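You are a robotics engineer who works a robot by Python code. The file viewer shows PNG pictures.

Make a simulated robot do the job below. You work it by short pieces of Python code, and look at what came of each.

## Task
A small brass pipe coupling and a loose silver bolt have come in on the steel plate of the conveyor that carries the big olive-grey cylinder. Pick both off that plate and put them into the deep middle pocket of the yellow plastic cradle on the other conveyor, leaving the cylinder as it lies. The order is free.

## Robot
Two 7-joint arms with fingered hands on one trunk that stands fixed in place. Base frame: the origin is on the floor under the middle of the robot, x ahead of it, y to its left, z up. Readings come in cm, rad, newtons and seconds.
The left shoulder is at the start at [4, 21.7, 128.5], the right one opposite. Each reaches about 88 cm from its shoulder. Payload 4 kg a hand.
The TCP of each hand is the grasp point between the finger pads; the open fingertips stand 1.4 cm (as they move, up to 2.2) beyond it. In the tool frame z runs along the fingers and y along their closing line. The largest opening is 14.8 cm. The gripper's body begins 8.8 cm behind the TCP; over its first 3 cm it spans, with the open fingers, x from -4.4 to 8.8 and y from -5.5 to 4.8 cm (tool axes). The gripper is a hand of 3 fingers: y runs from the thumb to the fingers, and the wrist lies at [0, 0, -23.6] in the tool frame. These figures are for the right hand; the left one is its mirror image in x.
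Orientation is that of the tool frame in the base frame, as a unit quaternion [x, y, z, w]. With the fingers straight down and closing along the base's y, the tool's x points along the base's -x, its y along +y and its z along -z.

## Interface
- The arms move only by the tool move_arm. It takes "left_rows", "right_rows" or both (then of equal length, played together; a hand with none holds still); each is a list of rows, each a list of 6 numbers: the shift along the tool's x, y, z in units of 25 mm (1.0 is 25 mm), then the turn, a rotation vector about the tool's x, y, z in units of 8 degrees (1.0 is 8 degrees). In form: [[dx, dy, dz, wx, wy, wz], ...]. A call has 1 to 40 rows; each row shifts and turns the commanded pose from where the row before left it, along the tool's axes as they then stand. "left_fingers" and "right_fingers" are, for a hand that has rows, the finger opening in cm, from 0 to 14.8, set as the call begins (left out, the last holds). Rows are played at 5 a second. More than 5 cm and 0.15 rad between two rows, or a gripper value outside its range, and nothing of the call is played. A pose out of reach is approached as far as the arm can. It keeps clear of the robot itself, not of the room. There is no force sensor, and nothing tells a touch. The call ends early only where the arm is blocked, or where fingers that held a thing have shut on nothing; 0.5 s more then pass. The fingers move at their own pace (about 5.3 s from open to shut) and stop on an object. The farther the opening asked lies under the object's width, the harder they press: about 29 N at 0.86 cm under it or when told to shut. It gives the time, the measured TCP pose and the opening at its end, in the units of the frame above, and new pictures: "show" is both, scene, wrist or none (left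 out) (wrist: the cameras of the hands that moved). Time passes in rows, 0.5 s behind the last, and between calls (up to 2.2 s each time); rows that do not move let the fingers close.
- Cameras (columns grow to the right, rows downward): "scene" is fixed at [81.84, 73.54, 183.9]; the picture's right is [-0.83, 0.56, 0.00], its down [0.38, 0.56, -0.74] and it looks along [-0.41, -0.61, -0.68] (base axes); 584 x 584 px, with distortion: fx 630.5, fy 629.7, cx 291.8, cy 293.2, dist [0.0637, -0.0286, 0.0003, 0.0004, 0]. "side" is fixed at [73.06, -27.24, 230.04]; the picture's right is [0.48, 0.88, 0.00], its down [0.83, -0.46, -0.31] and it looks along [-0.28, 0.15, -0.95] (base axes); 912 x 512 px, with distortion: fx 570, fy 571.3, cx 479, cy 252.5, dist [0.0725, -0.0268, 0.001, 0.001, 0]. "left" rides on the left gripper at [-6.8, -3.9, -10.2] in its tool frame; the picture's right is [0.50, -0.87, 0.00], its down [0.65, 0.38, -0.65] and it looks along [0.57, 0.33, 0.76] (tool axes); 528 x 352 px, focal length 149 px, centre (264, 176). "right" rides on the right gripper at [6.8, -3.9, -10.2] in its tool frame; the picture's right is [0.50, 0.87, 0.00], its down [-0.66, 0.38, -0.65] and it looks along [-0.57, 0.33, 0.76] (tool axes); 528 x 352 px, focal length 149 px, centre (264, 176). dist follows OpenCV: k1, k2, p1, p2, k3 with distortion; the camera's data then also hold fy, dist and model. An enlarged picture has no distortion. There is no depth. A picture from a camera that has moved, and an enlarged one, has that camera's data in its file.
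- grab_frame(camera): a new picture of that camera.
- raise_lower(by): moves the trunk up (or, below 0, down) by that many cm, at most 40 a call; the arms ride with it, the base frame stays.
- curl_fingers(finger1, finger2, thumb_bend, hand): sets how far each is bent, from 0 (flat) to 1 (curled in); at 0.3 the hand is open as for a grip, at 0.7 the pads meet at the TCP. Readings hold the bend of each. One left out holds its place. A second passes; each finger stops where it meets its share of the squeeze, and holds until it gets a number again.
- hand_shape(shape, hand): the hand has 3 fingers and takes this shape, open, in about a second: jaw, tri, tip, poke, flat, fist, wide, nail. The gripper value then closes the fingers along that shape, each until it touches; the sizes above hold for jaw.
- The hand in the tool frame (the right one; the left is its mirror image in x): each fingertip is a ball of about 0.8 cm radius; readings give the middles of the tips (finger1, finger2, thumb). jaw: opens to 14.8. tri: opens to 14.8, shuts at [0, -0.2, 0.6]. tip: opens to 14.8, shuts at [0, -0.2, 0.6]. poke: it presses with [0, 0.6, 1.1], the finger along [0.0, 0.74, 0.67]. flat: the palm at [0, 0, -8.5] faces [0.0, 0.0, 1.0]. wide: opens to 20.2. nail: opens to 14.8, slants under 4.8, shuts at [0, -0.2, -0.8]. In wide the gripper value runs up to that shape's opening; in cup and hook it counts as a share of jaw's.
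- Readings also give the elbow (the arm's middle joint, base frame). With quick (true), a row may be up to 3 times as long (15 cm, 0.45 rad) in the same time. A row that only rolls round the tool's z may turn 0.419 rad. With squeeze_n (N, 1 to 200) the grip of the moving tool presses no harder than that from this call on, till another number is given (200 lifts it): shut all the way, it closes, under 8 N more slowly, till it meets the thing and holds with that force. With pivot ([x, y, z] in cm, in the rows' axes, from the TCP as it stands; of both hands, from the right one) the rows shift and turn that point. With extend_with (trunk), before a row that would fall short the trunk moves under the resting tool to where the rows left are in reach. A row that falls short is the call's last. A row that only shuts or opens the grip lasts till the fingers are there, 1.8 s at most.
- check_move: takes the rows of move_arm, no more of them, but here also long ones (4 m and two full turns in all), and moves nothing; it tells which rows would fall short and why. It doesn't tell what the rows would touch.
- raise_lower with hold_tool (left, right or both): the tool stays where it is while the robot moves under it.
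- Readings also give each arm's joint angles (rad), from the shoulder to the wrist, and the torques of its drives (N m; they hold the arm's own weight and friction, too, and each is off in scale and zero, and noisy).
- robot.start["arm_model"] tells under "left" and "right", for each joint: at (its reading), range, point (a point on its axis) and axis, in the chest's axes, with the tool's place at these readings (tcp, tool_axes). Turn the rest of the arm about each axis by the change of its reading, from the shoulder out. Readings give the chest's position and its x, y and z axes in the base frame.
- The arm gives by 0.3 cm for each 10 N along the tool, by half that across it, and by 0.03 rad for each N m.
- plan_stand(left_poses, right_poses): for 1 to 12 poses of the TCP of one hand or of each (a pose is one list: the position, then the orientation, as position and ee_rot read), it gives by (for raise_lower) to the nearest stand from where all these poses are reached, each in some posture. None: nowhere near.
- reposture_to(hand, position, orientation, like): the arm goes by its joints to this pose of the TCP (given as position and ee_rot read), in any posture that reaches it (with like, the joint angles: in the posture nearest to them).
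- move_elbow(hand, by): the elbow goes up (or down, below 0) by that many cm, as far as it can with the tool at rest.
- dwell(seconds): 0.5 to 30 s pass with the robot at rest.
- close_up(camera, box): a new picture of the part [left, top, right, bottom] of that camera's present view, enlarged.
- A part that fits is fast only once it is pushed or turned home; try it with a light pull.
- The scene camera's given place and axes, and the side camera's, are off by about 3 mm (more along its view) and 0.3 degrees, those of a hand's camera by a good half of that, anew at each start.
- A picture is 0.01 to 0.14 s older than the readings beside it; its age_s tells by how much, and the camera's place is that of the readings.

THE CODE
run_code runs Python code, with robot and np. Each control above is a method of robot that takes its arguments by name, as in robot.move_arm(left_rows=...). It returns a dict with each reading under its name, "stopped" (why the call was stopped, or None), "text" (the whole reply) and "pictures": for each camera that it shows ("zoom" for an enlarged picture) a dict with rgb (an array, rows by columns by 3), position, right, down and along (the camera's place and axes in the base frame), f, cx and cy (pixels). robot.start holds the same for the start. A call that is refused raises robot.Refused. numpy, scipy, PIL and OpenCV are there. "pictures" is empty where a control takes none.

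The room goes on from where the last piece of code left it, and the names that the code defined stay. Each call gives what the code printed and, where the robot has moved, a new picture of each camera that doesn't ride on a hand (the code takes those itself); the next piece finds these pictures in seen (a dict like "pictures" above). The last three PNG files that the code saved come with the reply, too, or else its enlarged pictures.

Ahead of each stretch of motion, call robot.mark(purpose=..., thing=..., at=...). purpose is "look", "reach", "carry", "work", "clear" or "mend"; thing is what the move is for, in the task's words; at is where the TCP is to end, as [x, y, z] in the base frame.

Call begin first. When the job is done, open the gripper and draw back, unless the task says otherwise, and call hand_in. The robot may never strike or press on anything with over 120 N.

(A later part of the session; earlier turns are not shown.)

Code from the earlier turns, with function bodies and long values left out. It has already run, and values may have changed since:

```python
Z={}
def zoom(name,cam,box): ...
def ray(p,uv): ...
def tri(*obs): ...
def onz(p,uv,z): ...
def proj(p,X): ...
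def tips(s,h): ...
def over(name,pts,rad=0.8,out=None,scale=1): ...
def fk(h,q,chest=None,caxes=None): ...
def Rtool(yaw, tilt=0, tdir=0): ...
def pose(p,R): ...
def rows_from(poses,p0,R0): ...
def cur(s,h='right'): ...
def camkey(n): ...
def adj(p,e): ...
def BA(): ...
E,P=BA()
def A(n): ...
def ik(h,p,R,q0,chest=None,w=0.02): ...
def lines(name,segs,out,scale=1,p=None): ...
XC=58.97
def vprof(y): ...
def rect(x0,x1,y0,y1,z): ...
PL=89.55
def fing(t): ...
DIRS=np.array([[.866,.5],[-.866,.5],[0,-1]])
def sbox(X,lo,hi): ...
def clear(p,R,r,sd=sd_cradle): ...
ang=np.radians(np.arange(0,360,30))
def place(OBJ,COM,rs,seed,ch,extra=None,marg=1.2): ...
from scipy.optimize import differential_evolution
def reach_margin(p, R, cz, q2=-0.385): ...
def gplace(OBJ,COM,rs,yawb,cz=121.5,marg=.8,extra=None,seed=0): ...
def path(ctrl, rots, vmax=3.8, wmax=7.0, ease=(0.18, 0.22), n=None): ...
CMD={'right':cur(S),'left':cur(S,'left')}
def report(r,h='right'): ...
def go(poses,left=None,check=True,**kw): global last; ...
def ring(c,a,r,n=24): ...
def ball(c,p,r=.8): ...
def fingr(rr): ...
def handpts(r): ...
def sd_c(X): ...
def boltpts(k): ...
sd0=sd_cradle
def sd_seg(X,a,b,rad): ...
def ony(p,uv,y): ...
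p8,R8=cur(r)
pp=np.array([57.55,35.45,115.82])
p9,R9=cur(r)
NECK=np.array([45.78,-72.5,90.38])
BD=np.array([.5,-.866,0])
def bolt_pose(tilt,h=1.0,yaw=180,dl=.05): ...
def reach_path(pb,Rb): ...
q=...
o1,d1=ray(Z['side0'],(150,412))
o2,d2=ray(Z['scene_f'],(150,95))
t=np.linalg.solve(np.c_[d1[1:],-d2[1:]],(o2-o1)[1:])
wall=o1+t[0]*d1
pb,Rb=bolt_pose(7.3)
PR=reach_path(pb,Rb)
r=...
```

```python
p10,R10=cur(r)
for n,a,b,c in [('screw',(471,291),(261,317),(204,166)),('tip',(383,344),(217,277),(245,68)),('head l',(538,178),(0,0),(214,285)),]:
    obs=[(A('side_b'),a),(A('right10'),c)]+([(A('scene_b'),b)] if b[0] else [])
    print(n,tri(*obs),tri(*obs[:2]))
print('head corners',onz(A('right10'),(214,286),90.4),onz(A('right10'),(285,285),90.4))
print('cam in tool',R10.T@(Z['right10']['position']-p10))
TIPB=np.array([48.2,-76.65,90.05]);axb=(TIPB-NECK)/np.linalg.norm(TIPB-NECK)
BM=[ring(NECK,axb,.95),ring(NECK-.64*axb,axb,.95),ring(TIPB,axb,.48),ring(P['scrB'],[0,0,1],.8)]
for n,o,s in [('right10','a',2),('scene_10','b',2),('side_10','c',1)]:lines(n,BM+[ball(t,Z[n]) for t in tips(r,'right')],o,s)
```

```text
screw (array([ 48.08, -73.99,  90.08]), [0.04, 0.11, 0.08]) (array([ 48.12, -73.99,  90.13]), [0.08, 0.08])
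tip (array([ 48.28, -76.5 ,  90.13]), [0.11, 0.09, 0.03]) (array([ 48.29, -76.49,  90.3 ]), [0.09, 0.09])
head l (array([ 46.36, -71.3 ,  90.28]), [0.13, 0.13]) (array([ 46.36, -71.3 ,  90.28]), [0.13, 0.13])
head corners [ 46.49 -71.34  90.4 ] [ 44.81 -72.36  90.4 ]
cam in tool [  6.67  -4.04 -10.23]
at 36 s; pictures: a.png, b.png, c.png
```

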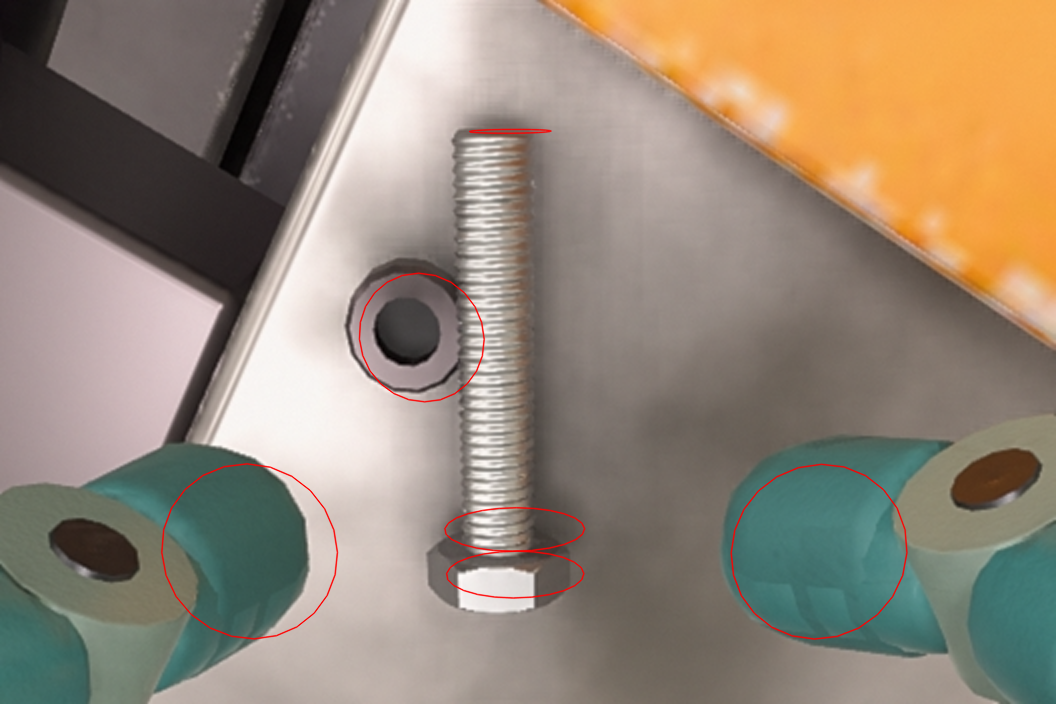

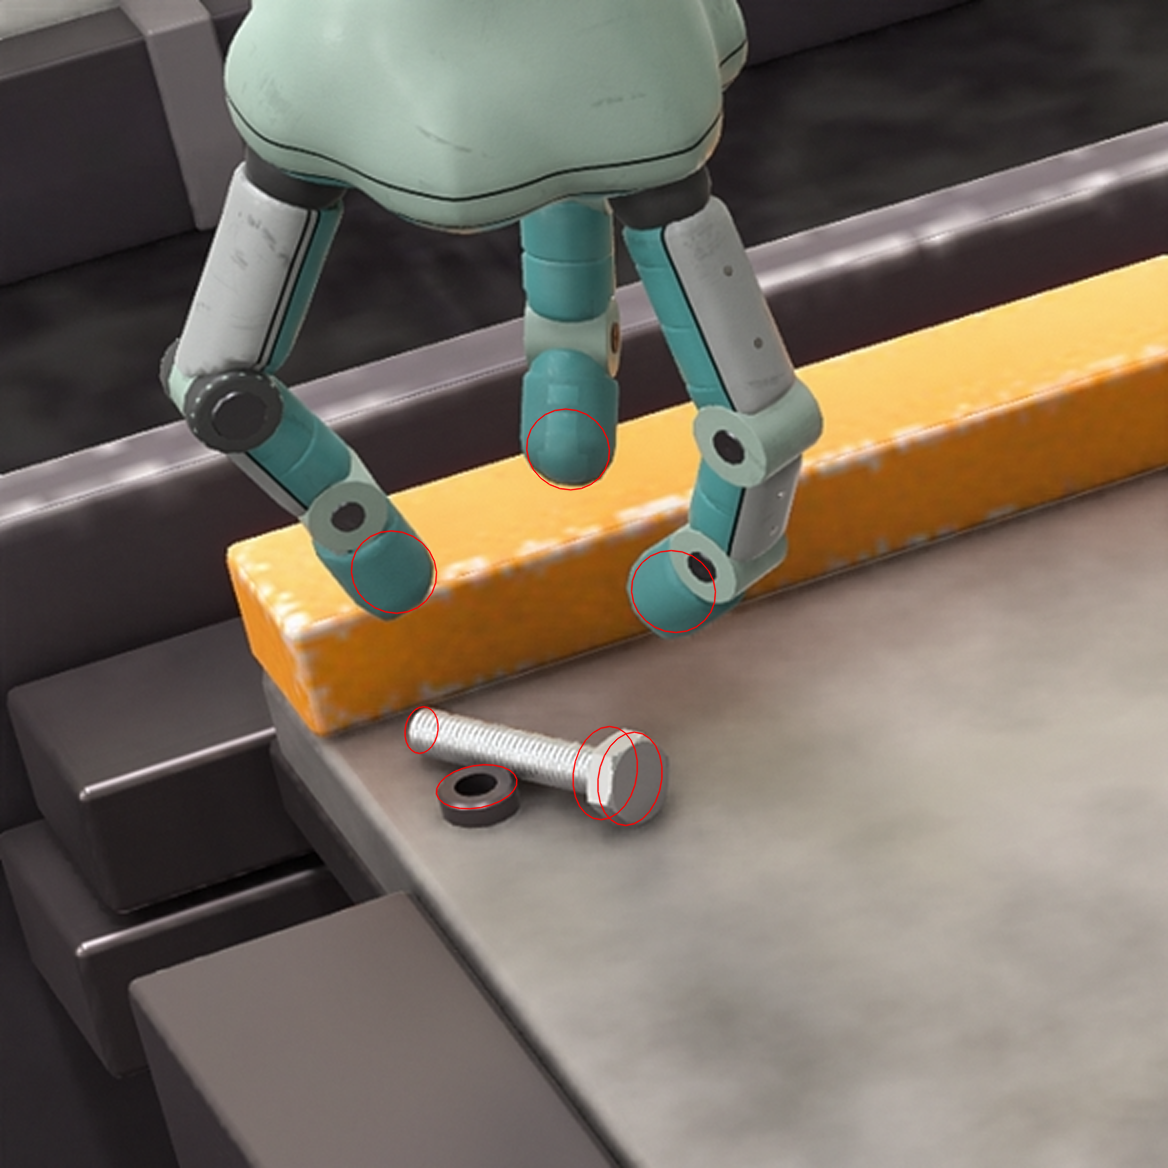

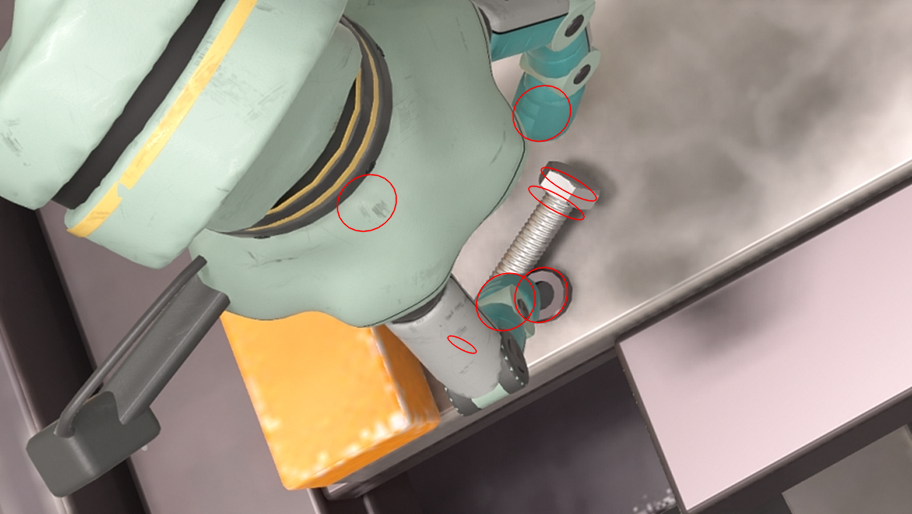

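```python
NECK=np.array([45.70,-72.33,90.38])
pb,Rb=bolt_pose(7.0,h=1.25)
CMD['right']=(p10,R10)
robot.mark(purpose='reach',thing='silver bolt',at=[float(x) for x in pb])
r=go(path([p10,pb+[0,0,3],pb],[(0,R10),(.7,Rb),(1,Rb)],vmax=1.1,ease=(.2,.5)),right_fingers=3.2) or r
zoom('right11','right',[204,100,324,180]);zoom('scene_11','scene',[62,155,122,215]);zoom('side_11','side',[205,415,285,460])
p11,R11=cur(r);print('neck in tool',R11.T@(NECK-p11))
```

```text
stopped None t 37.6
  position [45.71, -72.37, 91.4]
  ee_rot [-0.704, 0.707, -0.06, -0.009]
  finger_gap 3.27
  bend [0.62, 0.61, 0.61]
  fingertips [[1.97, 1.24, 0.56], [-2.1, 1.24, 0.63], [-0.06, -2.41, 0.48]]
  joint angles [1.367, 1.07, -1.922, 0.51, -1.55, 1.314, -0.965]
  joint torques [10.94, 3.32, 4.45, -2.23, -0.02, -0.02, -0.26]
  elbow [23.22, -52.2, 122.92]
  chest [0.45, -0.1, 128.18] tips [[44.5, -74.38, 90.95], [44.53, -70.34, 90.48], [48.15, -72.36, 91.09]]
  err [ 0.03 -0.06  0.  ] [ 0.    0.06 -0.25]
right11 {'position': array([ 48.91, -78.14, 102.53]), 'right': array([-0.87, -0.5 , -0.01]), 'down': array([-0.42,  0.72,  0.56]), 'along': array([-0.27,  0.49, -0.83]), 'f': 654.5, 'cx': 264.0, 'cy': 334.4, 'age_s': 0.07, 'rgb': (352, 528, 3)}
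scene_11 {'position': array([ 81.84,  73.54, 183.9 ]), 'right': array([-0.83,  0.56,  0.  ]), 'down': array([ 0.38,  0.56, -0.74]), 'along': array([-0.41, -0.61, -0.68]), 'f': 6159.5, 'cx': 2229.1, 'cy': 1342.9, 'age_s': 0.073, 'rgb': (584, 584, 3)}
side_11 {'position': array([ 73.06, -27.24, 230.04]), 'right': array([0.48, 0.88, 0.  ]), 'down': array([ 0.83, -0.46, -0.31]), 'along': array([-0.28,  0.15, -0.95]), 'f': 6552.6, 'cx': 3100.8, 'cy': -1827.1, 'age_s': 0.069, 'rgb': (514, 912, 3)}
neck in tool [-0.14  0.08  1.01]
at 38 s; pictures: scene, side, right11.png, scene_11.png, side_11.png
```

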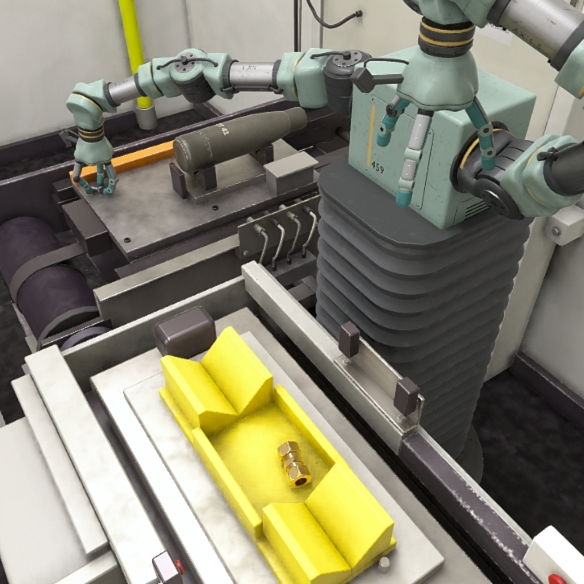

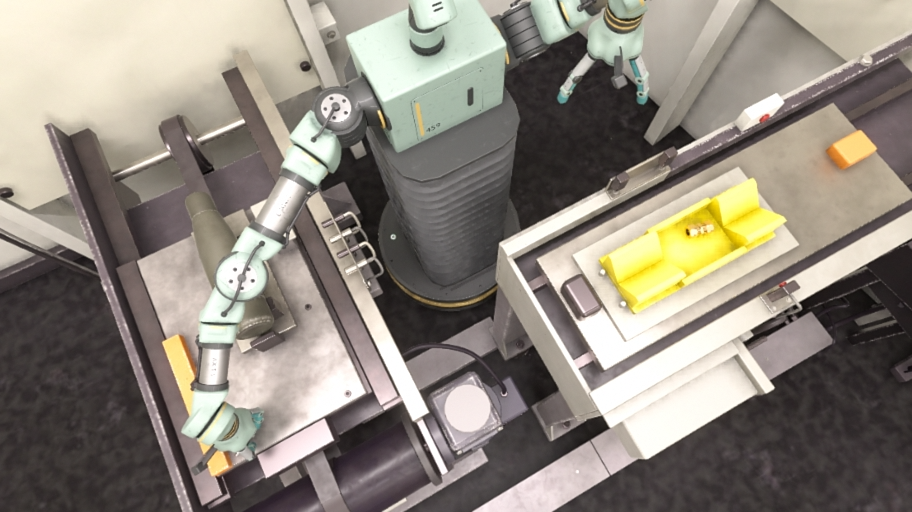

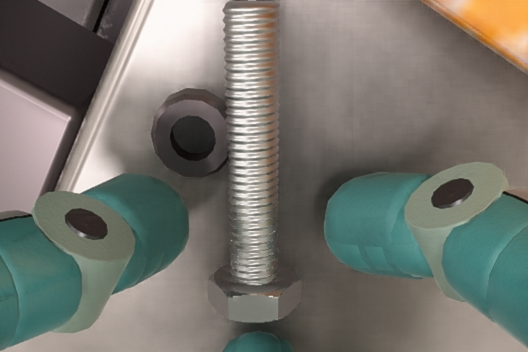

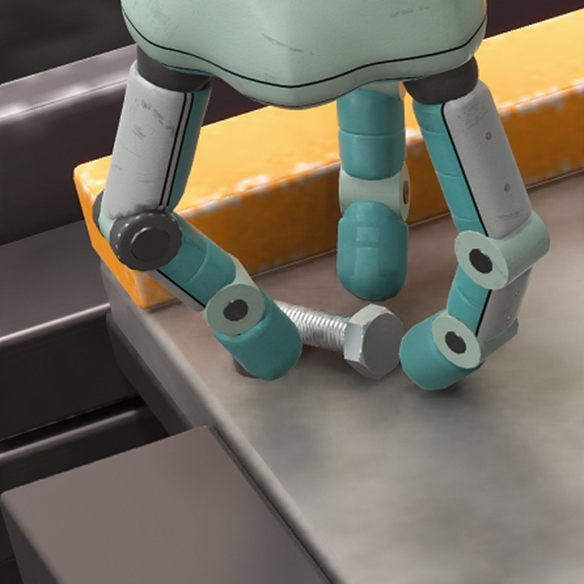

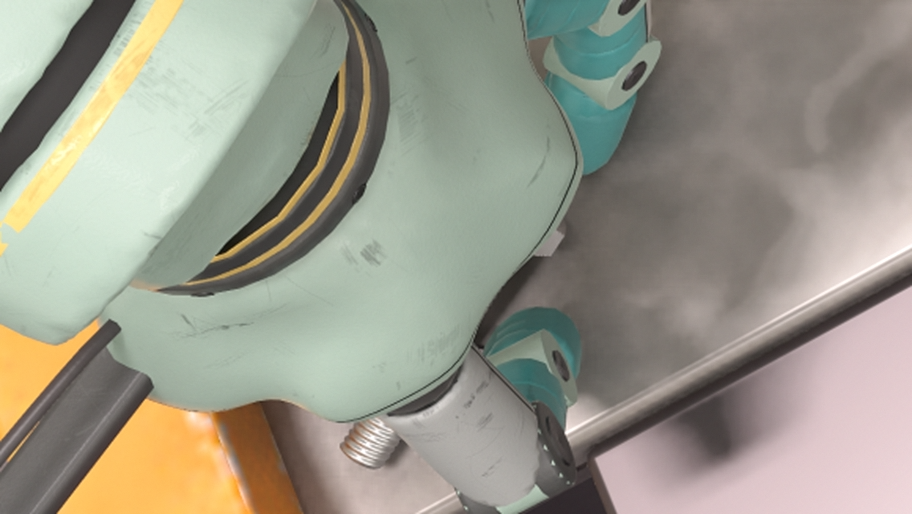

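```python
CMD['right']=(p11,R11);tgt=p11+[0,0,-.46]
robot.mark(purpose='reach',thing='silver bolt',at=[float(x) for x in tgt])
r=go([(p11+[0,0,-.3],R11)]+[(tgt,R11)]*7,right_fingers=0.6,squeeze_n=6) or r
zoom('right12','right',[204,110,324,190]);zoom('scene_12','scene',[62,155,122,215]);zoom('side_12','side',[205,415,285,460])
```

```text
stopped None t 39.2
  position [45.8, -72.31, 90.97]
  ee_rot [-0.705, 0.707, -0.06, -0.01]
  finger_gap 1.46
  bend [0.69, 0.68, 0.66]
  fingertips [[1.06, 0.63, 0.48], [-1.1, 0.55, 0.41], [0.01, -1.31, 0.54]]
  joint angles [1.344, 1.052, -1.913, 0.476, -1.536, 1.312, -0.984]
  joint torques [10.7, 3.11, 4.25, -2.43, -0.06, -0.17, -0.22]
  elbow [23.81, -52.09, 122.85]
  chest [0.39, -0.06, 128.18] tips [[45.2, -73.41, 90.55], [45.29, -71.26, 90.42], [47.14, -72.37, 90.53]]
  err [0.09 0.06 0.03] [-0.08  0.09  0.07]
right12 {'position': array([ 48.93, -78.07, 102.04]), 'right': array([-0.87, -0.5 , -0.01]), 'down': array([-0.42,  0.71,  0.56]), 'along': array([-0.27,  0.49, -0.83]), 'f': 654.5, 'cx': 264.0, 'cy': 290.4, 'age_s': 0.089, 'rgb': (352, 528, 3)}
scene_12 {'position': array([ 81.84,  73.54, 183.9 ]), 'right': array([-0.83,  0.56,  0.  ]), 'down': array([ 0.38,  0.56, -0.74]), 'along': array([-0.41, -0.61, -0.68]), 'f': 6159.5, 'cx': 2229.1, 'cy': 1342.9, 'age_s': 0.093, 'rgb': (584, 584, 3)}
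side_12 {'position': array([ 73.06, -27.24, 230.04]), 'right': array([0.48, 0.88, 0.  ]), 'down': array([ 0.83, -0.46, -0.31]), 'along': array([-0.28,  0.15, -0.95]), 'f': 6552.6, 'cx': 3100.8, 'cy': -1827.1, 'age_s': 0.088, 'rgb': (514, 912, 3)}
at 39 s; pictures: scene, side, right12.png, scene_12.png, side_12.png
```

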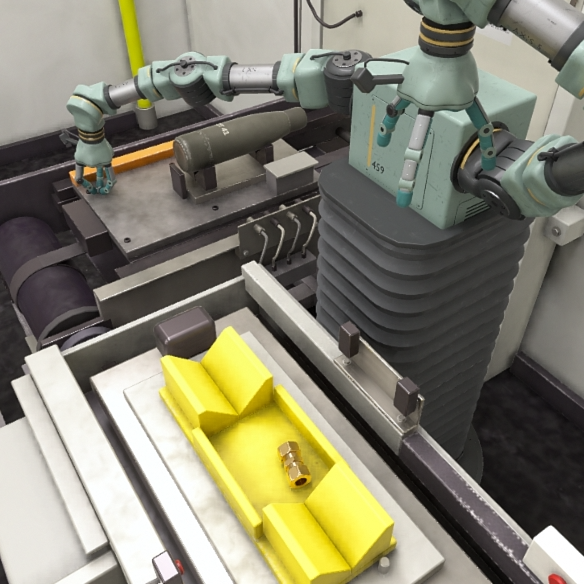

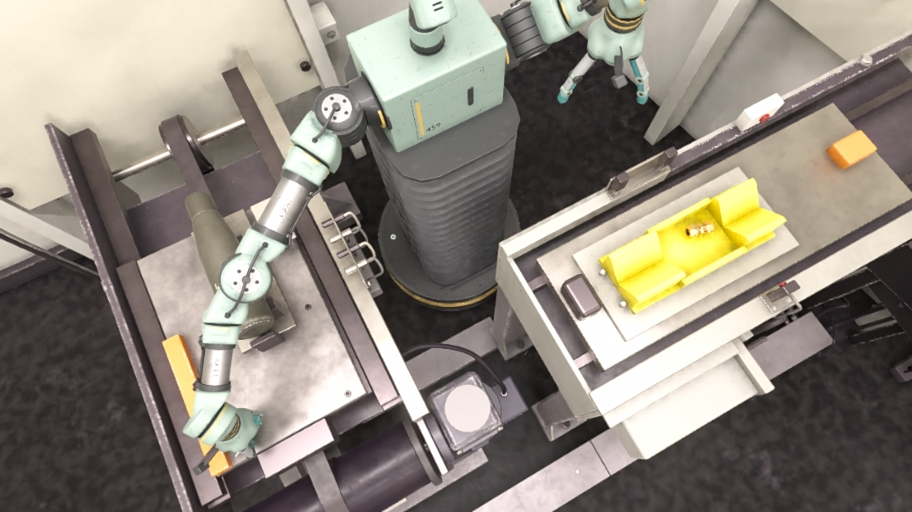

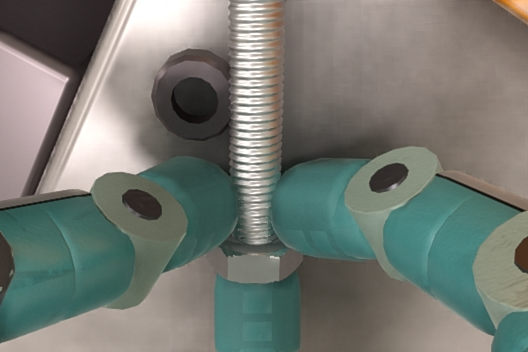

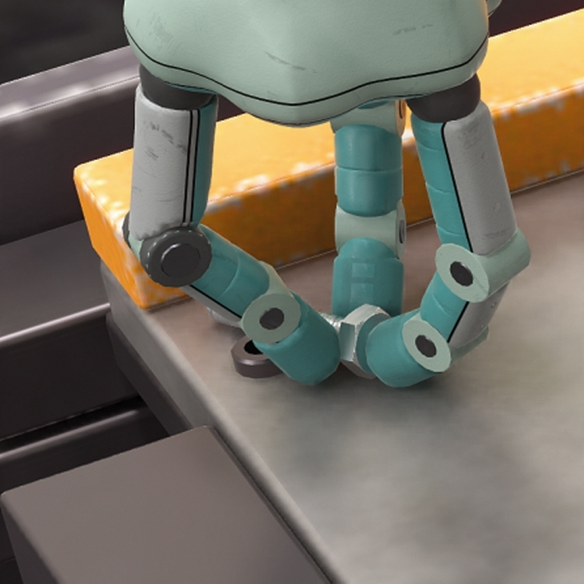

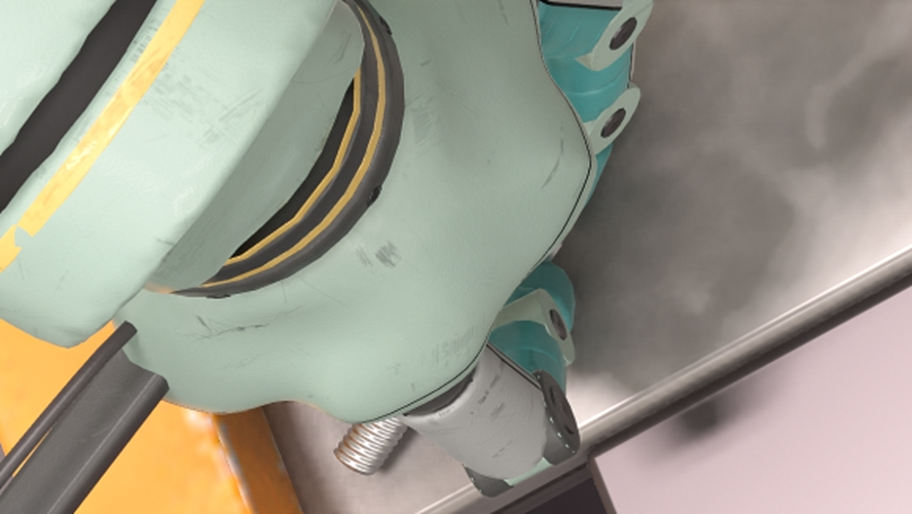

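```python
p12,R12=cur(r);CMD['right']=(p12,R12)
robot.mark(purpose='carry',thing='silver bolt',at=[58.5,31.5,115.0])
r=go([(p12+np.array(d),R12) for d in [(0,0,.25),(0,0,.75),(-.1,.15,1.45),(-.25,.45,2.2),(-.45,.9,3.0)]]) or r
zoom('right13','right',[174,70,354,190]);zoom('scene_13','scene',[62,145,132,215]);zoom('side_13','side',[195,410,285,461])
```

```text
stopped None t 41.7
  position [45.35, -71.1, 93.86]
  ee_rot [-0.704, 0.707, -0.06, -0.008]
  finger_gap 1.34
  bend [0.68, 0.68, 0.66]
  fingertips [[1.06, 0.63, 0.48], [-1.09, 0.57, 0.52], [0.01, -1.31, 0.54]]
  joint angles [1.517, 1.159, -2.028, 0.747, -1.623, 1.306, -0.813]
  joint torques [10.91, 0.56, 5.22, -2.25, -0.08, -0.14, -0.22]
  elbow [20.81, -54.03, 126.05]
  chest [0.43, -0.09, 128.38] tips [[44.75, -72.2, 93.44], [44.83, -70.06, 93.2], [46.7, -71.16, 93.42]]
  err [ 0.    0.31 -0.11] [ 0.16 -0.17 -0.07]
right13 {'position': array([ 48.47, -76.76, 104.94]), 'right': array([-0.87, -0.5 , -0.02]), 'down': array([-0.42,  0.71,  0.56]), 'along': array([-0.27,  0.49, -0.83]), 'f': 436.4, 'cx': 264.0, 'cy': 310.9, 'age_s': 0.074, 'rgb': (352, 528, 3)}
scene_13 {'position': array([ 81.84,  73.54, 183.9 ]), 'right': array([-0.83,  0.56,  0.  ]), 'down': array([ 0.38,  0.56, -0.74]), 'along': array([-0.41, -0.61, -0.68]), 'f': 5279.6, 'cx': 1911.1, 'cy': 1234.5, 'age_s': 0.077, 'rgb': (584, 584, 3)}
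side_13 {'position': array([ 73.06, -27.24, 230.04]), 'right': array([0.48, 0.88, 0.  ]), 'down': array([ 0.83, -0.46, -0.31]), 'along': array([-0.28,  0.15, -0.95]), 'f': 5778.6, 'cx': 2837.1, 'cy': -1560.6, 'age_s': 0.073, 'rgb': (514, 912, 3)}
at 42 s; pictures: scene, side, right13.png, scene_13.png, side_13.png
```

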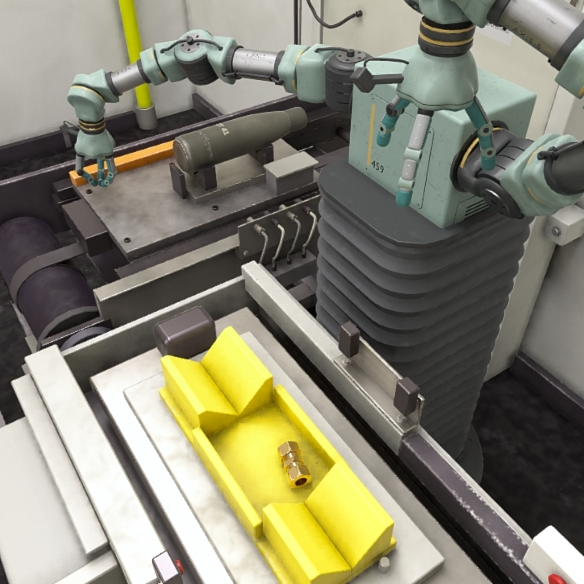

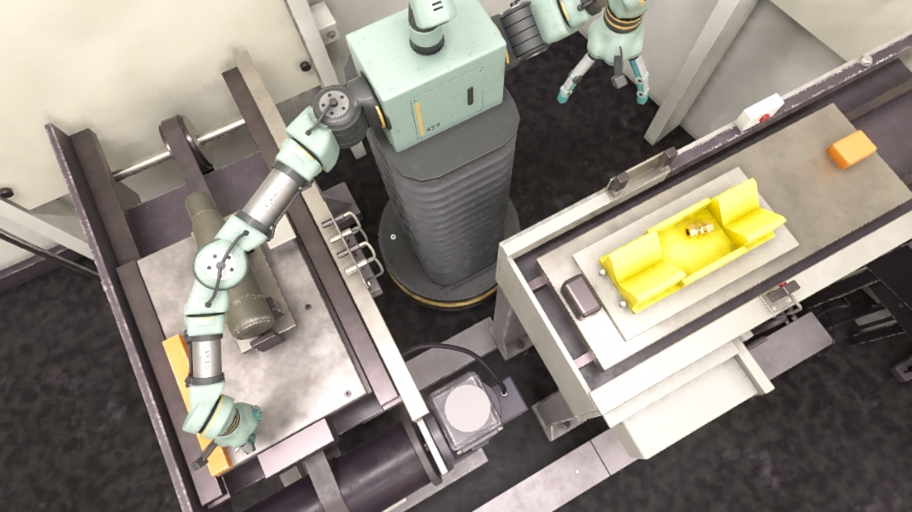

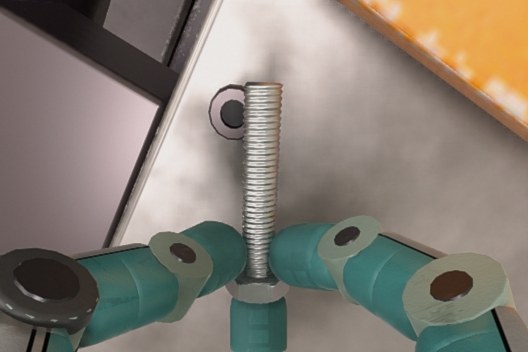

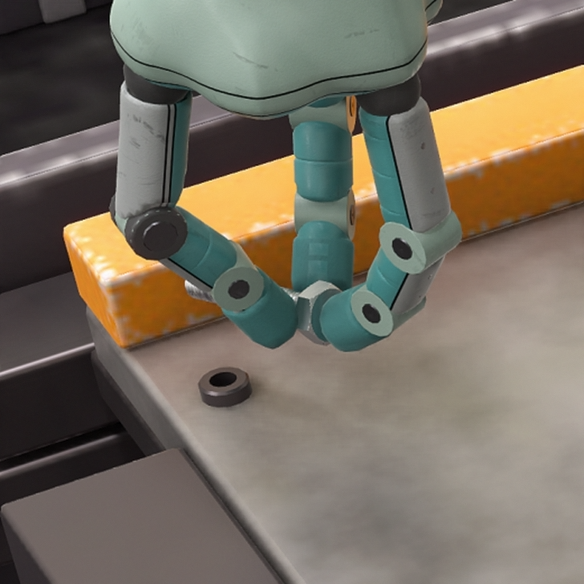

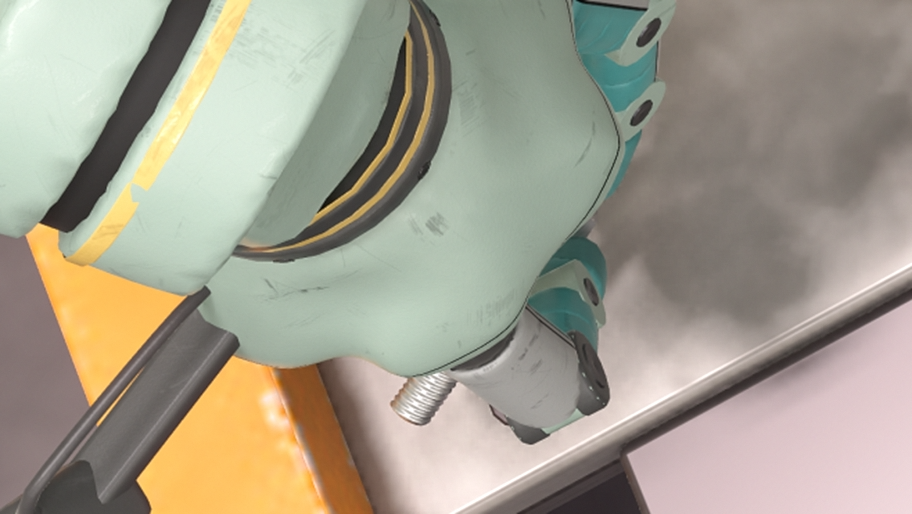

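```python
p13,R13=cur(r)
bt,e=tri((A('right13'),(264,84)),(A('side_13'),(409,412)),(A('scene_13'),(190,285)));print('bolt tip',bt,e,R13.T@(bt-p13))
zoom('scene_cp','scene',[255,425,335,505]);zoom('side_cp','side',[660,208,740,253])
```

```text
bolt tip [ 47.84 -75.5   92.77] [0.03, 0.11, 0.08] [ 4.26 -2.4   1.68]
scene_cp {'position': array([ 81.84,  73.54, 183.9 ]), 'right': array([-0.83,  0.56,  0.  ]), 'down': array([ 0.38,  0.56, -0.74]), 'along': array([-0.41, -0.61, -0.68]), 'f': 4615.0, 'cx': 268.6, 'cy': -960.2, 'age_s': 0.077, 'rgb': (584, 584, 3)}
side_cp {'position': array([ 73.06, -27.24, 230.04]), 'right': array([0.48, 0.88, 0.  ]), 'down': array([ 0.83, -0.46, -0.31]), 'along': array([-0.28,  0.15, -0.95]), 'f': 6576.8, 'cx': -2062.9, 'cy': 509.0, 'age_s': 0.073, 'rgb': (514, 912, 3)}
at 42 s; pictures: scene_cp.png, side_cp.png
```

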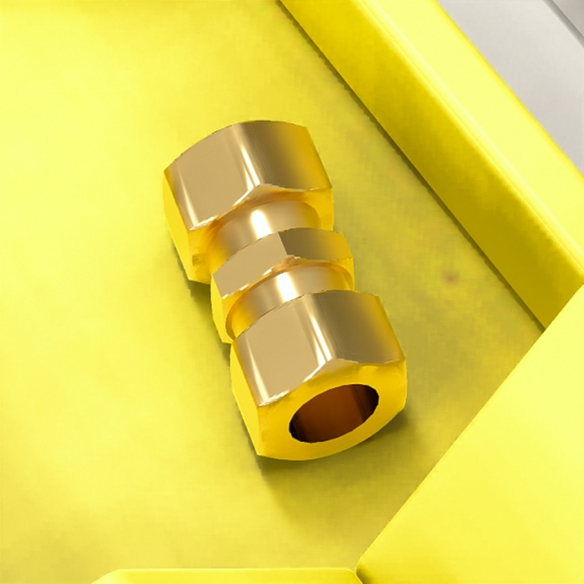

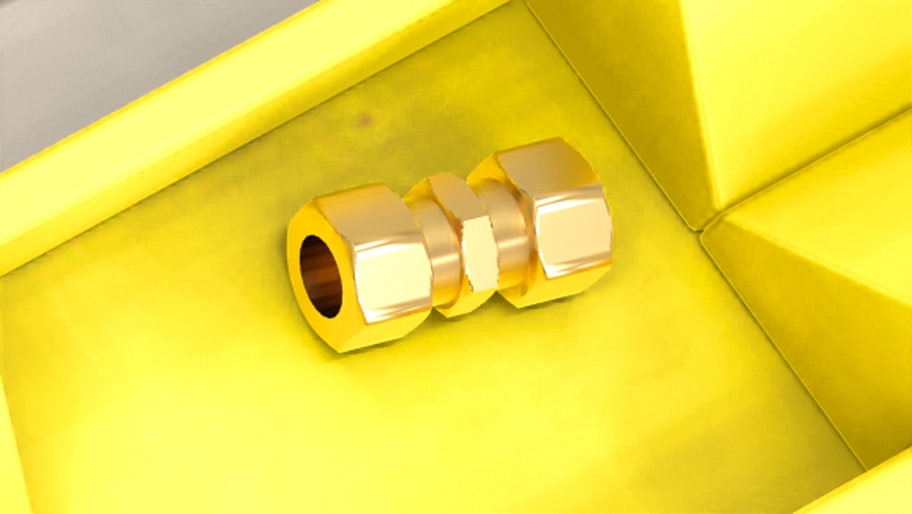

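```python
ca=onz(A('side_cp'),(321,277),112.95);cb=onz(A('scene_cp'),(333,413),112.95);print(ca,cb,np.linalg.norm(ca-cb))
cu=(cb-ca)/np.linalg.norm(cb-ca);cm=(ca+cb)/2
def sd_coup(X):
    t=(X-cm)@cu;d=np.c_[np.abs(t)-2.6,np.linalg.norm(X-cm-t[:,None]*cu,axis=1)-1.55];return np.linalg.norm(np.maximum(d,0),axis=1)+np.minimum(d.max(1),0)
sd_cradle=lambda X:np.minimum(sd0(X),sd_coup(X))
FL=111.55
d=np.r_[-DIRS[1],0];n=np.cross(d,[0,0,1.])
BOLT=np.array([n*rr*np.cos(a)+d*y+[0,0,z+rr*np.sin(a)] for y,z,rr in [(-.6,.5,.95),(0,.6,.95),(4.9,1.68,.5)] for a in ang]);BCOM=d*1.62+[0,0,.95]
V=[gplace(BOLT,BCOM,[1.3,2.1],yb,cz=128.2,marg=.7,seed=s) for yb,s in [((165,200),0),((200,240),0),((200,240),1),((240,300),0)]]
```

```text
[ 56.39  33.59 112.95] [ 57.78  38.96 112.95] 5.539863382905762
[ 56.6   32.8  116.54 165.02  39.93  67.17] com [ 57.37  32.08 114.99] low 112.34 0.7 f0_1 114.01 f0_2 reach 0.01
[ 58.21  31.14 114.79 228.09  37.49  62.3 ] com [ 60.02  31.24 114.3 ] low 113.36 0.7 f0_1 112.6 f0_2 reach 0.01
[ 58.21  31.14 114.8  227.89  37.53  61.95] com [ 60.03  31.23 114.32] low 113.38 0.7 f0_1 112.62 f0_2 reach 0.03
[ 57.51  30.3  115.17 240.03  37.56  77.61] com [ 59.24  30.8  114.63] low 113.76 0.7 f0_1 112.93 f0_2 reach 0.02
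at 42 s; pictures: none, as the robot has not moved
```

```python
def gplace2(bounds,marg=.6,seed=0):
    H=np.vstack([handpts(r_)[0] for r_ in (1.3,2.0)])
    def f(v):
        p=v[:3];R=Rtool(*v[3:]);X=p+H[:,:3]@R.T;O=p+BOLT@R.T
        c=[(sd_cradle(X)-H[:,3]-marg).min(),(X[:,2]-H[:,3]-FL-.2).min(),(O[:,2]-FL-.1).min(),sd_cradle(O).min()-.5,5.05-np.abs(O[:,0]-XC).max(),O[:,1].min()-26.5,reach_margin(p,R,128.2)+.3]
        return (p+R@BCOM)[2]-FL+.4*(O[:,2].min()-FL)-10*np.minimum(c,0).sum()
    o=differential_evolution(f,bounds,seed=seed,maxiter=150,popsize=12,tol=1e-3,polish=False)
    v=o.x;p=v[:3];R=Rtool(*v[3:]);print(v,'com',p+R@BCOM,'low',(p+BOLT@R.T)[:,2].min().round(2),*clear(p,R,2.0),'reach',reach_margin(p,R,128.2).round(2),round(o.fun,2));return v
V2=[gplace2([xb,yb,(112.5,117),yw,(30,65),(35,100)]) for xb,yb,yw in [((59.5,63),(32,38),(165,215)),((59.5,63),(32,38),(215,300)),((56,60),(29,33),(170,215)),((56,60),(29,33),(215,260))]]
```

```text
[ 60.55  34.03 115.03 167.63  50.35  47.05] com [ 61.73  33.23 113.81] low 111.65 0.6 f0_0 112.28 f0_2 reach -0.3 2.3
[ 61.15  35.05 114.7  294.77  54.43  48.84] com [ 62.14  36.45 115.46] low 113.37 0.6 f1_0 111.75 f1_0 reach -0.3 4.64
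[ 59.53  29.   115.9  196.48  39.    79.52] com [ 60.85  28.67 114.61] low 112.44 0.6 f0_0 113.36 f0_2 reach -0.3 3.41
[ 58.26  30.95 114.55 227.77  36.18  62.35] com [ 60.06  31.03 114.04] low 113.12 0.6 f0_1 112.42 f0_2 reach -0.29 3.12
at 42 s; pictures: none, as the robot has not moved
```

```python
Rq=Rtool(168,50.7,47.5);pq=np.array([60.6,34.0,115.1])
for rr in (1.3,2.0,2.3):
    H,lab=handpts(rr);X=pq+H[:,:3]@Rq.T
    for nm,sd in [('cradle',sd0),('coup',sd_coup)]:
        dd=sd(X)-H[:,3];print(rr,nm,{str(l):round(float(dd[lab==l].min()),2) for l in dict.fromkeys(lab) if dd[lab==l].min()<2})
pre=pq+[0,-.3,2.2]
PR=path([p13,p13+[-1,4,10],[45,-50,117],[52,-22,124],[59,4,124],[60.3,23,124],pre+[0,-1.2,4],pre],[(0,R13),(.05,R13),(.3,Rtool(178,4,-20)),(.6,Rtool(174,10,35)),(.76,Rtool(171,28,45)),(.94,Rq),(1,Rq)],vmax=3.9,wmax=6.0,ease=(.14,.2))
print(len(PR));q=np.array(r['right_joint angles']);ok=True
for p,R in PR:
    q,e=ik('right',p,R,q,[.44,-.03,128.2]);c=clear(p,R,1.3,sd_cradle)[0];co=sd_cradle(p+BOLT@R.T).min();ok&=(c>1.3)&(co>1)&(e<.05)
    print(p,c,co.round(1),round(e,2),q)
txt=robot.check_move(right_rows=rows_from(PR+[(pq,Rq)],p13,R13))['text'];print(ok,txt)
if ok and 'short' not in txt:
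    CMD['right']=(p13,R13)
    robot.mark(purpose='carry',thing='silver bolt',at=[float(x) for x in pq])
    r=go(PR) or r
    zoom('right14','right',[174,70,354,190]);zoom('scene_14','scene',[160,310,380,530]);zoom('side_14','side',[600,180,780,282])
```

```text
1.3 cradle {'f0_0': 0.54, 'f0_1': 1.73, 'f2_2': 1.85, 'body-8.5': 0.68, 'body-10': 0.67}
1.3 coup {'f0_1': 0.82, 'f0_2': 0.76, 'f1_1': 1.93, 'f1_2': 1.63}
2.0 cradle {'f0_0': 0.53, 'f0_1': 1.44, 'f0_2': 1.75, 'f2_2': 1.43, 'body-8.5': 0.68, 'body-10': 0.67}
2.0 coup {'f0_1': 0.88, 'f0_2': 0.68, 'f1_2': 1.51}
2.3 cradle {'f0_0': 0.5, 'f0_1': 1.32, 'f0_2': 1.52, 'f2_2': 1.29, 'body-8.5': 0.68, 'body-10': 0.67}
2.3 coup {'f0_1': 0.96, 'f0_2': 0.64, 'f1_2': 1.45}
36
[ 45.26 -70.71  94.78] 58.88 65.3 0.0 [ 1.54  1.15 -2.03  0.74 -1.63  1.33 -0.82]
[ 45.13 -70.02  96.26] 58.35 64.6 0.0 [ 1.6   1.19 -2.05  0.83 -1.69  1.36 -0.77]
[ 44.98 -68.93  98.26] 57.55 63.5 0.0 [ 1.69  1.23 -2.07  0.94 -1.78  1.41 -0.71]
[ 44.85 -67.34 100.69] 56.52 61.9 0.0 [ 1.79  1.26 -2.08  1.05 -1.86  1.48 -0.65]
[ 44.77 -65.14 103.47] 54.95 59.7 0.0 [ 1.89  1.29 -2.09  1.17 -1.95  1.58 -0.6 ]
[ 44.8  -62.42 106.25] 52.26 57.0 0.0 [ 1.98  1.31 -2.09  1.28 -2.02  1.69 -0.55]
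[ 44.94 -59.47 108.77] 49.37 54.0 0.0 [ 2.05  1.3  -2.09  1.38 -2.06  1.78 -0.49]
[ 45.19 -56.31 111.03] 46.4 50.9 0.0 [ 2.1   1.29 -2.08  1.46 -2.08  1.86 -0.43]
[ 45.54 -53.01 113.06] 43.39 47.6 0.0 [ 2.14  1.26 -2.06  1.53 -2.08  1.91 -0.36]
[ 46.   -49.61 114.88] 40.37 44.3 0.0 [ 2.16  1.22 -2.04  1.59 -2.07  1.95 -0.28]
[ 46.57 -46.12 116.51] 37.37 41.0 0.0 [ 2.16  1.17 -2.01  1.63 -2.05  1.98 -0.2 ]
[ 47.23 -42.56 117.94] 34.43 37.7 0.0 [ 2.16  1.11 -1.97  1.66 -2.01  1.99 -0.11]
[ 47.97 -38.96 119.2 ] 31.54 34.4 0.0 [ 2.15  1.05 -1.93  1.68 -1.98  1.99 -0.02]
[ 48.78 -35.31 120.28] 28.74 31.1 0.0 [ 2.13  0.99 -1.88  1.69 -1.95  1.98  0.08]
[ 49.65 -31.63 121.19] 26.06 27.9 0.0 [ 2.11  0.92 -1.84  1.69 -1.92  1.96  0.16]
[ 50.57 -27.93 121.96] 23.55 24.8 0.0 [ 2.09  0.84 -1.8   1.68 -1.9   1.95  0.25]
[ 51.52 -24.2  122.57] 20.9 21.7 0.0 [ 2.07  0.77 -1.76  1.65 -1.88  1.93  0.32]
[ 52.48 -20.47 123.06] 18.12 18.8 0.0 [ 2.05  0.68 -1.73  1.62 -1.87  1.92  0.39]
[ 53.46 -16.72 123.42] 15.64 16.2 0.0 [ 2.03  0.6  -1.7   1.57 -1.87  1.9   0.45]
[ 54.43 -12.96 123.68] 13.64 14.0 0.0 [ 2.01  0.51 -1.67  1.52 -1.86  1.88  0.51]
[ 55.38  -9.21 123.85] 12.37 12.5 0.0 [ 1.98  0.44 -1.64  1.48 -1.87  1.84  0.57]
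[ 56.28  -5.47 123.95] 11.47 11.9 0.0 [ 1.95  0.39 -1.59  1.45 -1.88  1.78  0.66]
[ 57.13  -1.72 123.99] 9.81 10.0 0.0 [ 1.92  0.33 -1.56  1.43 -1.91  1.72  0.74]
[ 57.9    2.06 124.  ] 8.79 9.0 0.0 [ 1.9   0.26 -1.52  1.4  -1.93  1.66  0.81]
[ 58.57   5.85 124.  ] 8.57 7.7 0.0 [ 1.87  0.2  -1.5   1.37 -1.97  1.59  0.89]
[ 59.11   9.64 123.98] 6.92 6.9 0.0 [ 1.84  0.14 -1.47  1.34 -2.01  1.53  0.97]
[ 59.53  13.44 123.91] 6.07 5.7 0.0 [ 1.81  0.07 -1.45  1.31 -2.06  1.45  1.04]
[ 59.85  17.24 123.75] 5.68 3.6 0.0 [ 1.78  0.01 -1.43  1.27 -2.12  1.38  1.12]
[ 60.09  21.03 123.46] 5.09 3.2 0.0 [ 1.75 -0.07 -1.42  1.23 -2.18  1.31  1.19]
[ 60.27  24.5  122.99] 4.26 2.7 0.0 [ 1.72 -0.13 -1.41  1.18 -2.24  1.24  1.26]
[ 60.41  27.45 122.33] 3.4 2.0 0.0 [ 1.68 -0.19 -1.41  1.13 -2.3   1.17  1.32]
[ 60.5   29.88 121.42] 2.69 1.5 0.0 [ 1.66 -0.26 -1.41  1.05 -2.32  1.12  1.33]
[ 60.56  31.7  120.27] 1.89 2.6 0.0 [ 1.64 -0.32 -1.41  0.96 -2.32  1.09  1.31]
[ 60.59  32.85 119.05] 1.38 1.6 0.0 [ 1.62 -0.36 -1.42  0.9  -2.33  1.07  1.3 ]
[ 60.6   33.44 118.  ] 1.4 0.8 0.0 [ 1.6  -0.38 -1.42  0.87 -2.33  1.05  1.3 ]
[ 60.6  33.7 117.3] 1.28 0.5 0.05 [ 1.66 -0.38 -1.57  0.86 -2.19  0.95  1.38]
False every row is in reach
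right fingertips at the last pose, as now bent (base frame): [[59.8, 34.0, 113.4], [59.7, 35.6, 114.8], [61.4, 34.1, 114.9]]
at 42 s; pictures: scene, side
```

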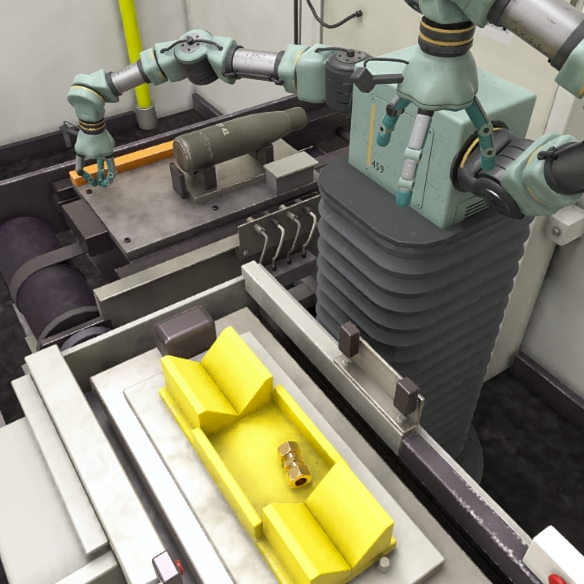

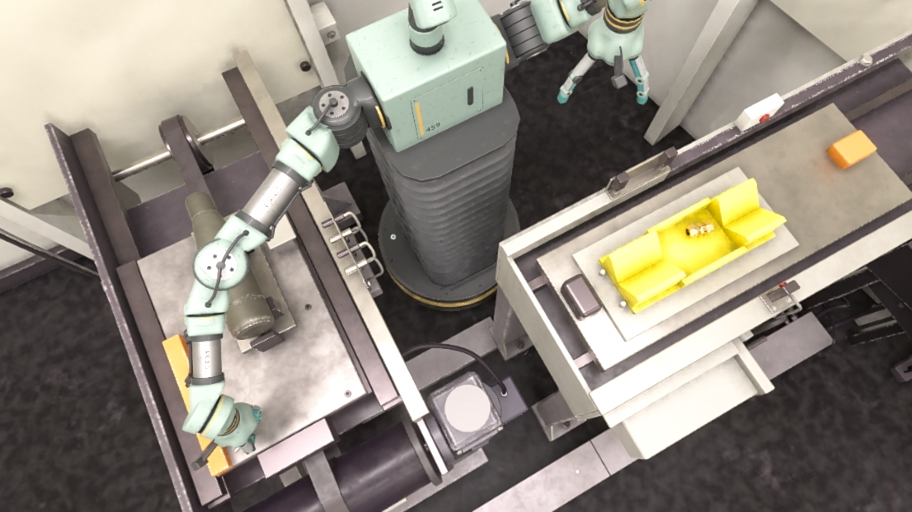

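```python
Rq=Rtool(160,51,50);pq=np.array([60.45,34.0,115.1]);pq[2]+=FL+.1-(pq+BOLT@Rq.T)[:,2].min()
print(pq,clear(pq,Rq,1.3,sd_cradle),clear(pq,Rq,2.2,sd0),clear(pq,Rq,2.2,sd_coup),sd_cradle(pq+BOLT@Rq.T).min(),pq+Rq@BCOM,reach_margin(pq,Rq,128.2))
pre=pq+[0,-.3,2.2]
PR=path([p13,p13+[-1,4,10],[45,-50,117],[52,-22,124],[58,4,125.5],[59.8,24,125.5],pre+[0,-1.0,4.5],pre],[(0,R13),(.05,R13),(.3,Rtool(176,4,-20)),(.6,Rtool(169,10,35)),(.76,Rtool(165,28,47)),(.94,Rq),(1,Rq)],vmax=3.9,wmax=6.0,ease=(.14,.2))
cl=np.array([[clear(p,R,1.3,sd_cradle)[0],sd_cradle(p+BOLT@R.T).min()] for p,R in PR]);print(len(PR),cl[-10:].T)
txt=robot.check_move(right_rows=rows_from(PR+[(pq,Rq)],p13,R13))['text'];print(txt)
if cl.min()>1.0 and 'short' not in txt:
    CMD['right']=(p13,R13)
    robot.mark(purpose='carry',thing='silver bolt',at=[float(x) for x in pq])
    r=go(PR) or r
    zoom('right14','right',[174,70,354,190]);zoom('scene_14','scene',[160,310,380,530]);zoom('side_14','side',[600,180,780,282])
```

```text
[ 60.45  34.   115.58] (np.float64(0.59), np.str_('f0_2'), np.float64(113.37), np.str_('f0_0')) (np.float64(0.69), np.str_('f0_0'), np.float64(112.69), np.str_('f0_2')) (np.float64(0.23), np.str_('f0_2'), np.float64(112.69), np.str_('f0_2')) 1.0499999999999972 [ 61.45  33.27 114.17] 0.19788264607822725
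37 [[6.98 6.8  6.26 5.41 4.25 3.06 2.37 2.18 1.99 1.8 ]
 [5.5  4.74 4.11 3.44 2.55 2.37 3.12 2.   1.33 1.16]]
every row is in reach
right fingertips at the last pose, as now bent (base frame): [[59.3, 34.1, 114.0], [59.6, 35.6, 115.6], [61.1, 34.0, 115.3]]
stopped None t 49.6
  position [59.83, 34.31, 117.54]
  ee_rot [-0.521, 0.738, 0.111, 0.415]
  finger_gap 1.28
  bend [0.69, 0.68, 0.66]
  fingertips [[1.06, 0.63, 0.48], [-1.08, 0.42, 0.5], [0.0, -1.4, 0.53]]
  joint angles [1.595, -0.368, -1.426, 0.916, -2.321, 1.033, 1.471]
  joint torques [16.1, 0.63, 6.55, 0.57, -0.5, -0.62, -0.23]
  elbow [36.98, -5.85, 129.61]
  chest [0.31, 0.33, 128.14] tips [[59.41, 34.15, 116.3], [59.84, 35.52, 117.9], [61.3, 34.02, 117.58]]
  err [-0.62  0.61 -0.24] [-0.23 -0.06  0.35]
right14 {'position': array([ 57.41,  21.95, 120.11]), 'right': array([-0.8 ,  0.04, -0.59]), 'down': array([-0.57,  0.22,  0.79]), 'along': array([ 0.16,  0.98, -0.15]), 'f': 436.4, 'cx': 264.0, 'cy': 310.9, 'age_s': 0.075, 'rgb': (352, 528, 3)}
scene_14 {'position': array([ 81.84,  73.54, 183.9 ]), 'right': array([-0.83,  0.56,  0.  ]), 'down': array([ 0.38,  0.56, -0.74]), 'along': array([-0.41, -0.61, -0.68]), 'f': 1677.4, 'cx': 349.6, 'cy': -43.1, 'age_s': 0.078, 'rgb': (584, 584, 3)}
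side_14 {'position': array([ 73.06, -27.24, 230.04]), 'right': array([0.48, 0.88, 0.  ]), 'down': array([ 0.83, -0.46, -0.31]), 'along': array([-0.28,  0.15, -0.95]), 'f': 2891.7, 'cx': -598.5, 'cy': 365.2, 'age_s': 0.073, 'rgb': (514, 912, 3)}
at 50 s; pictures: scene, side, right14.png, scene_14.png, side_14.png
```

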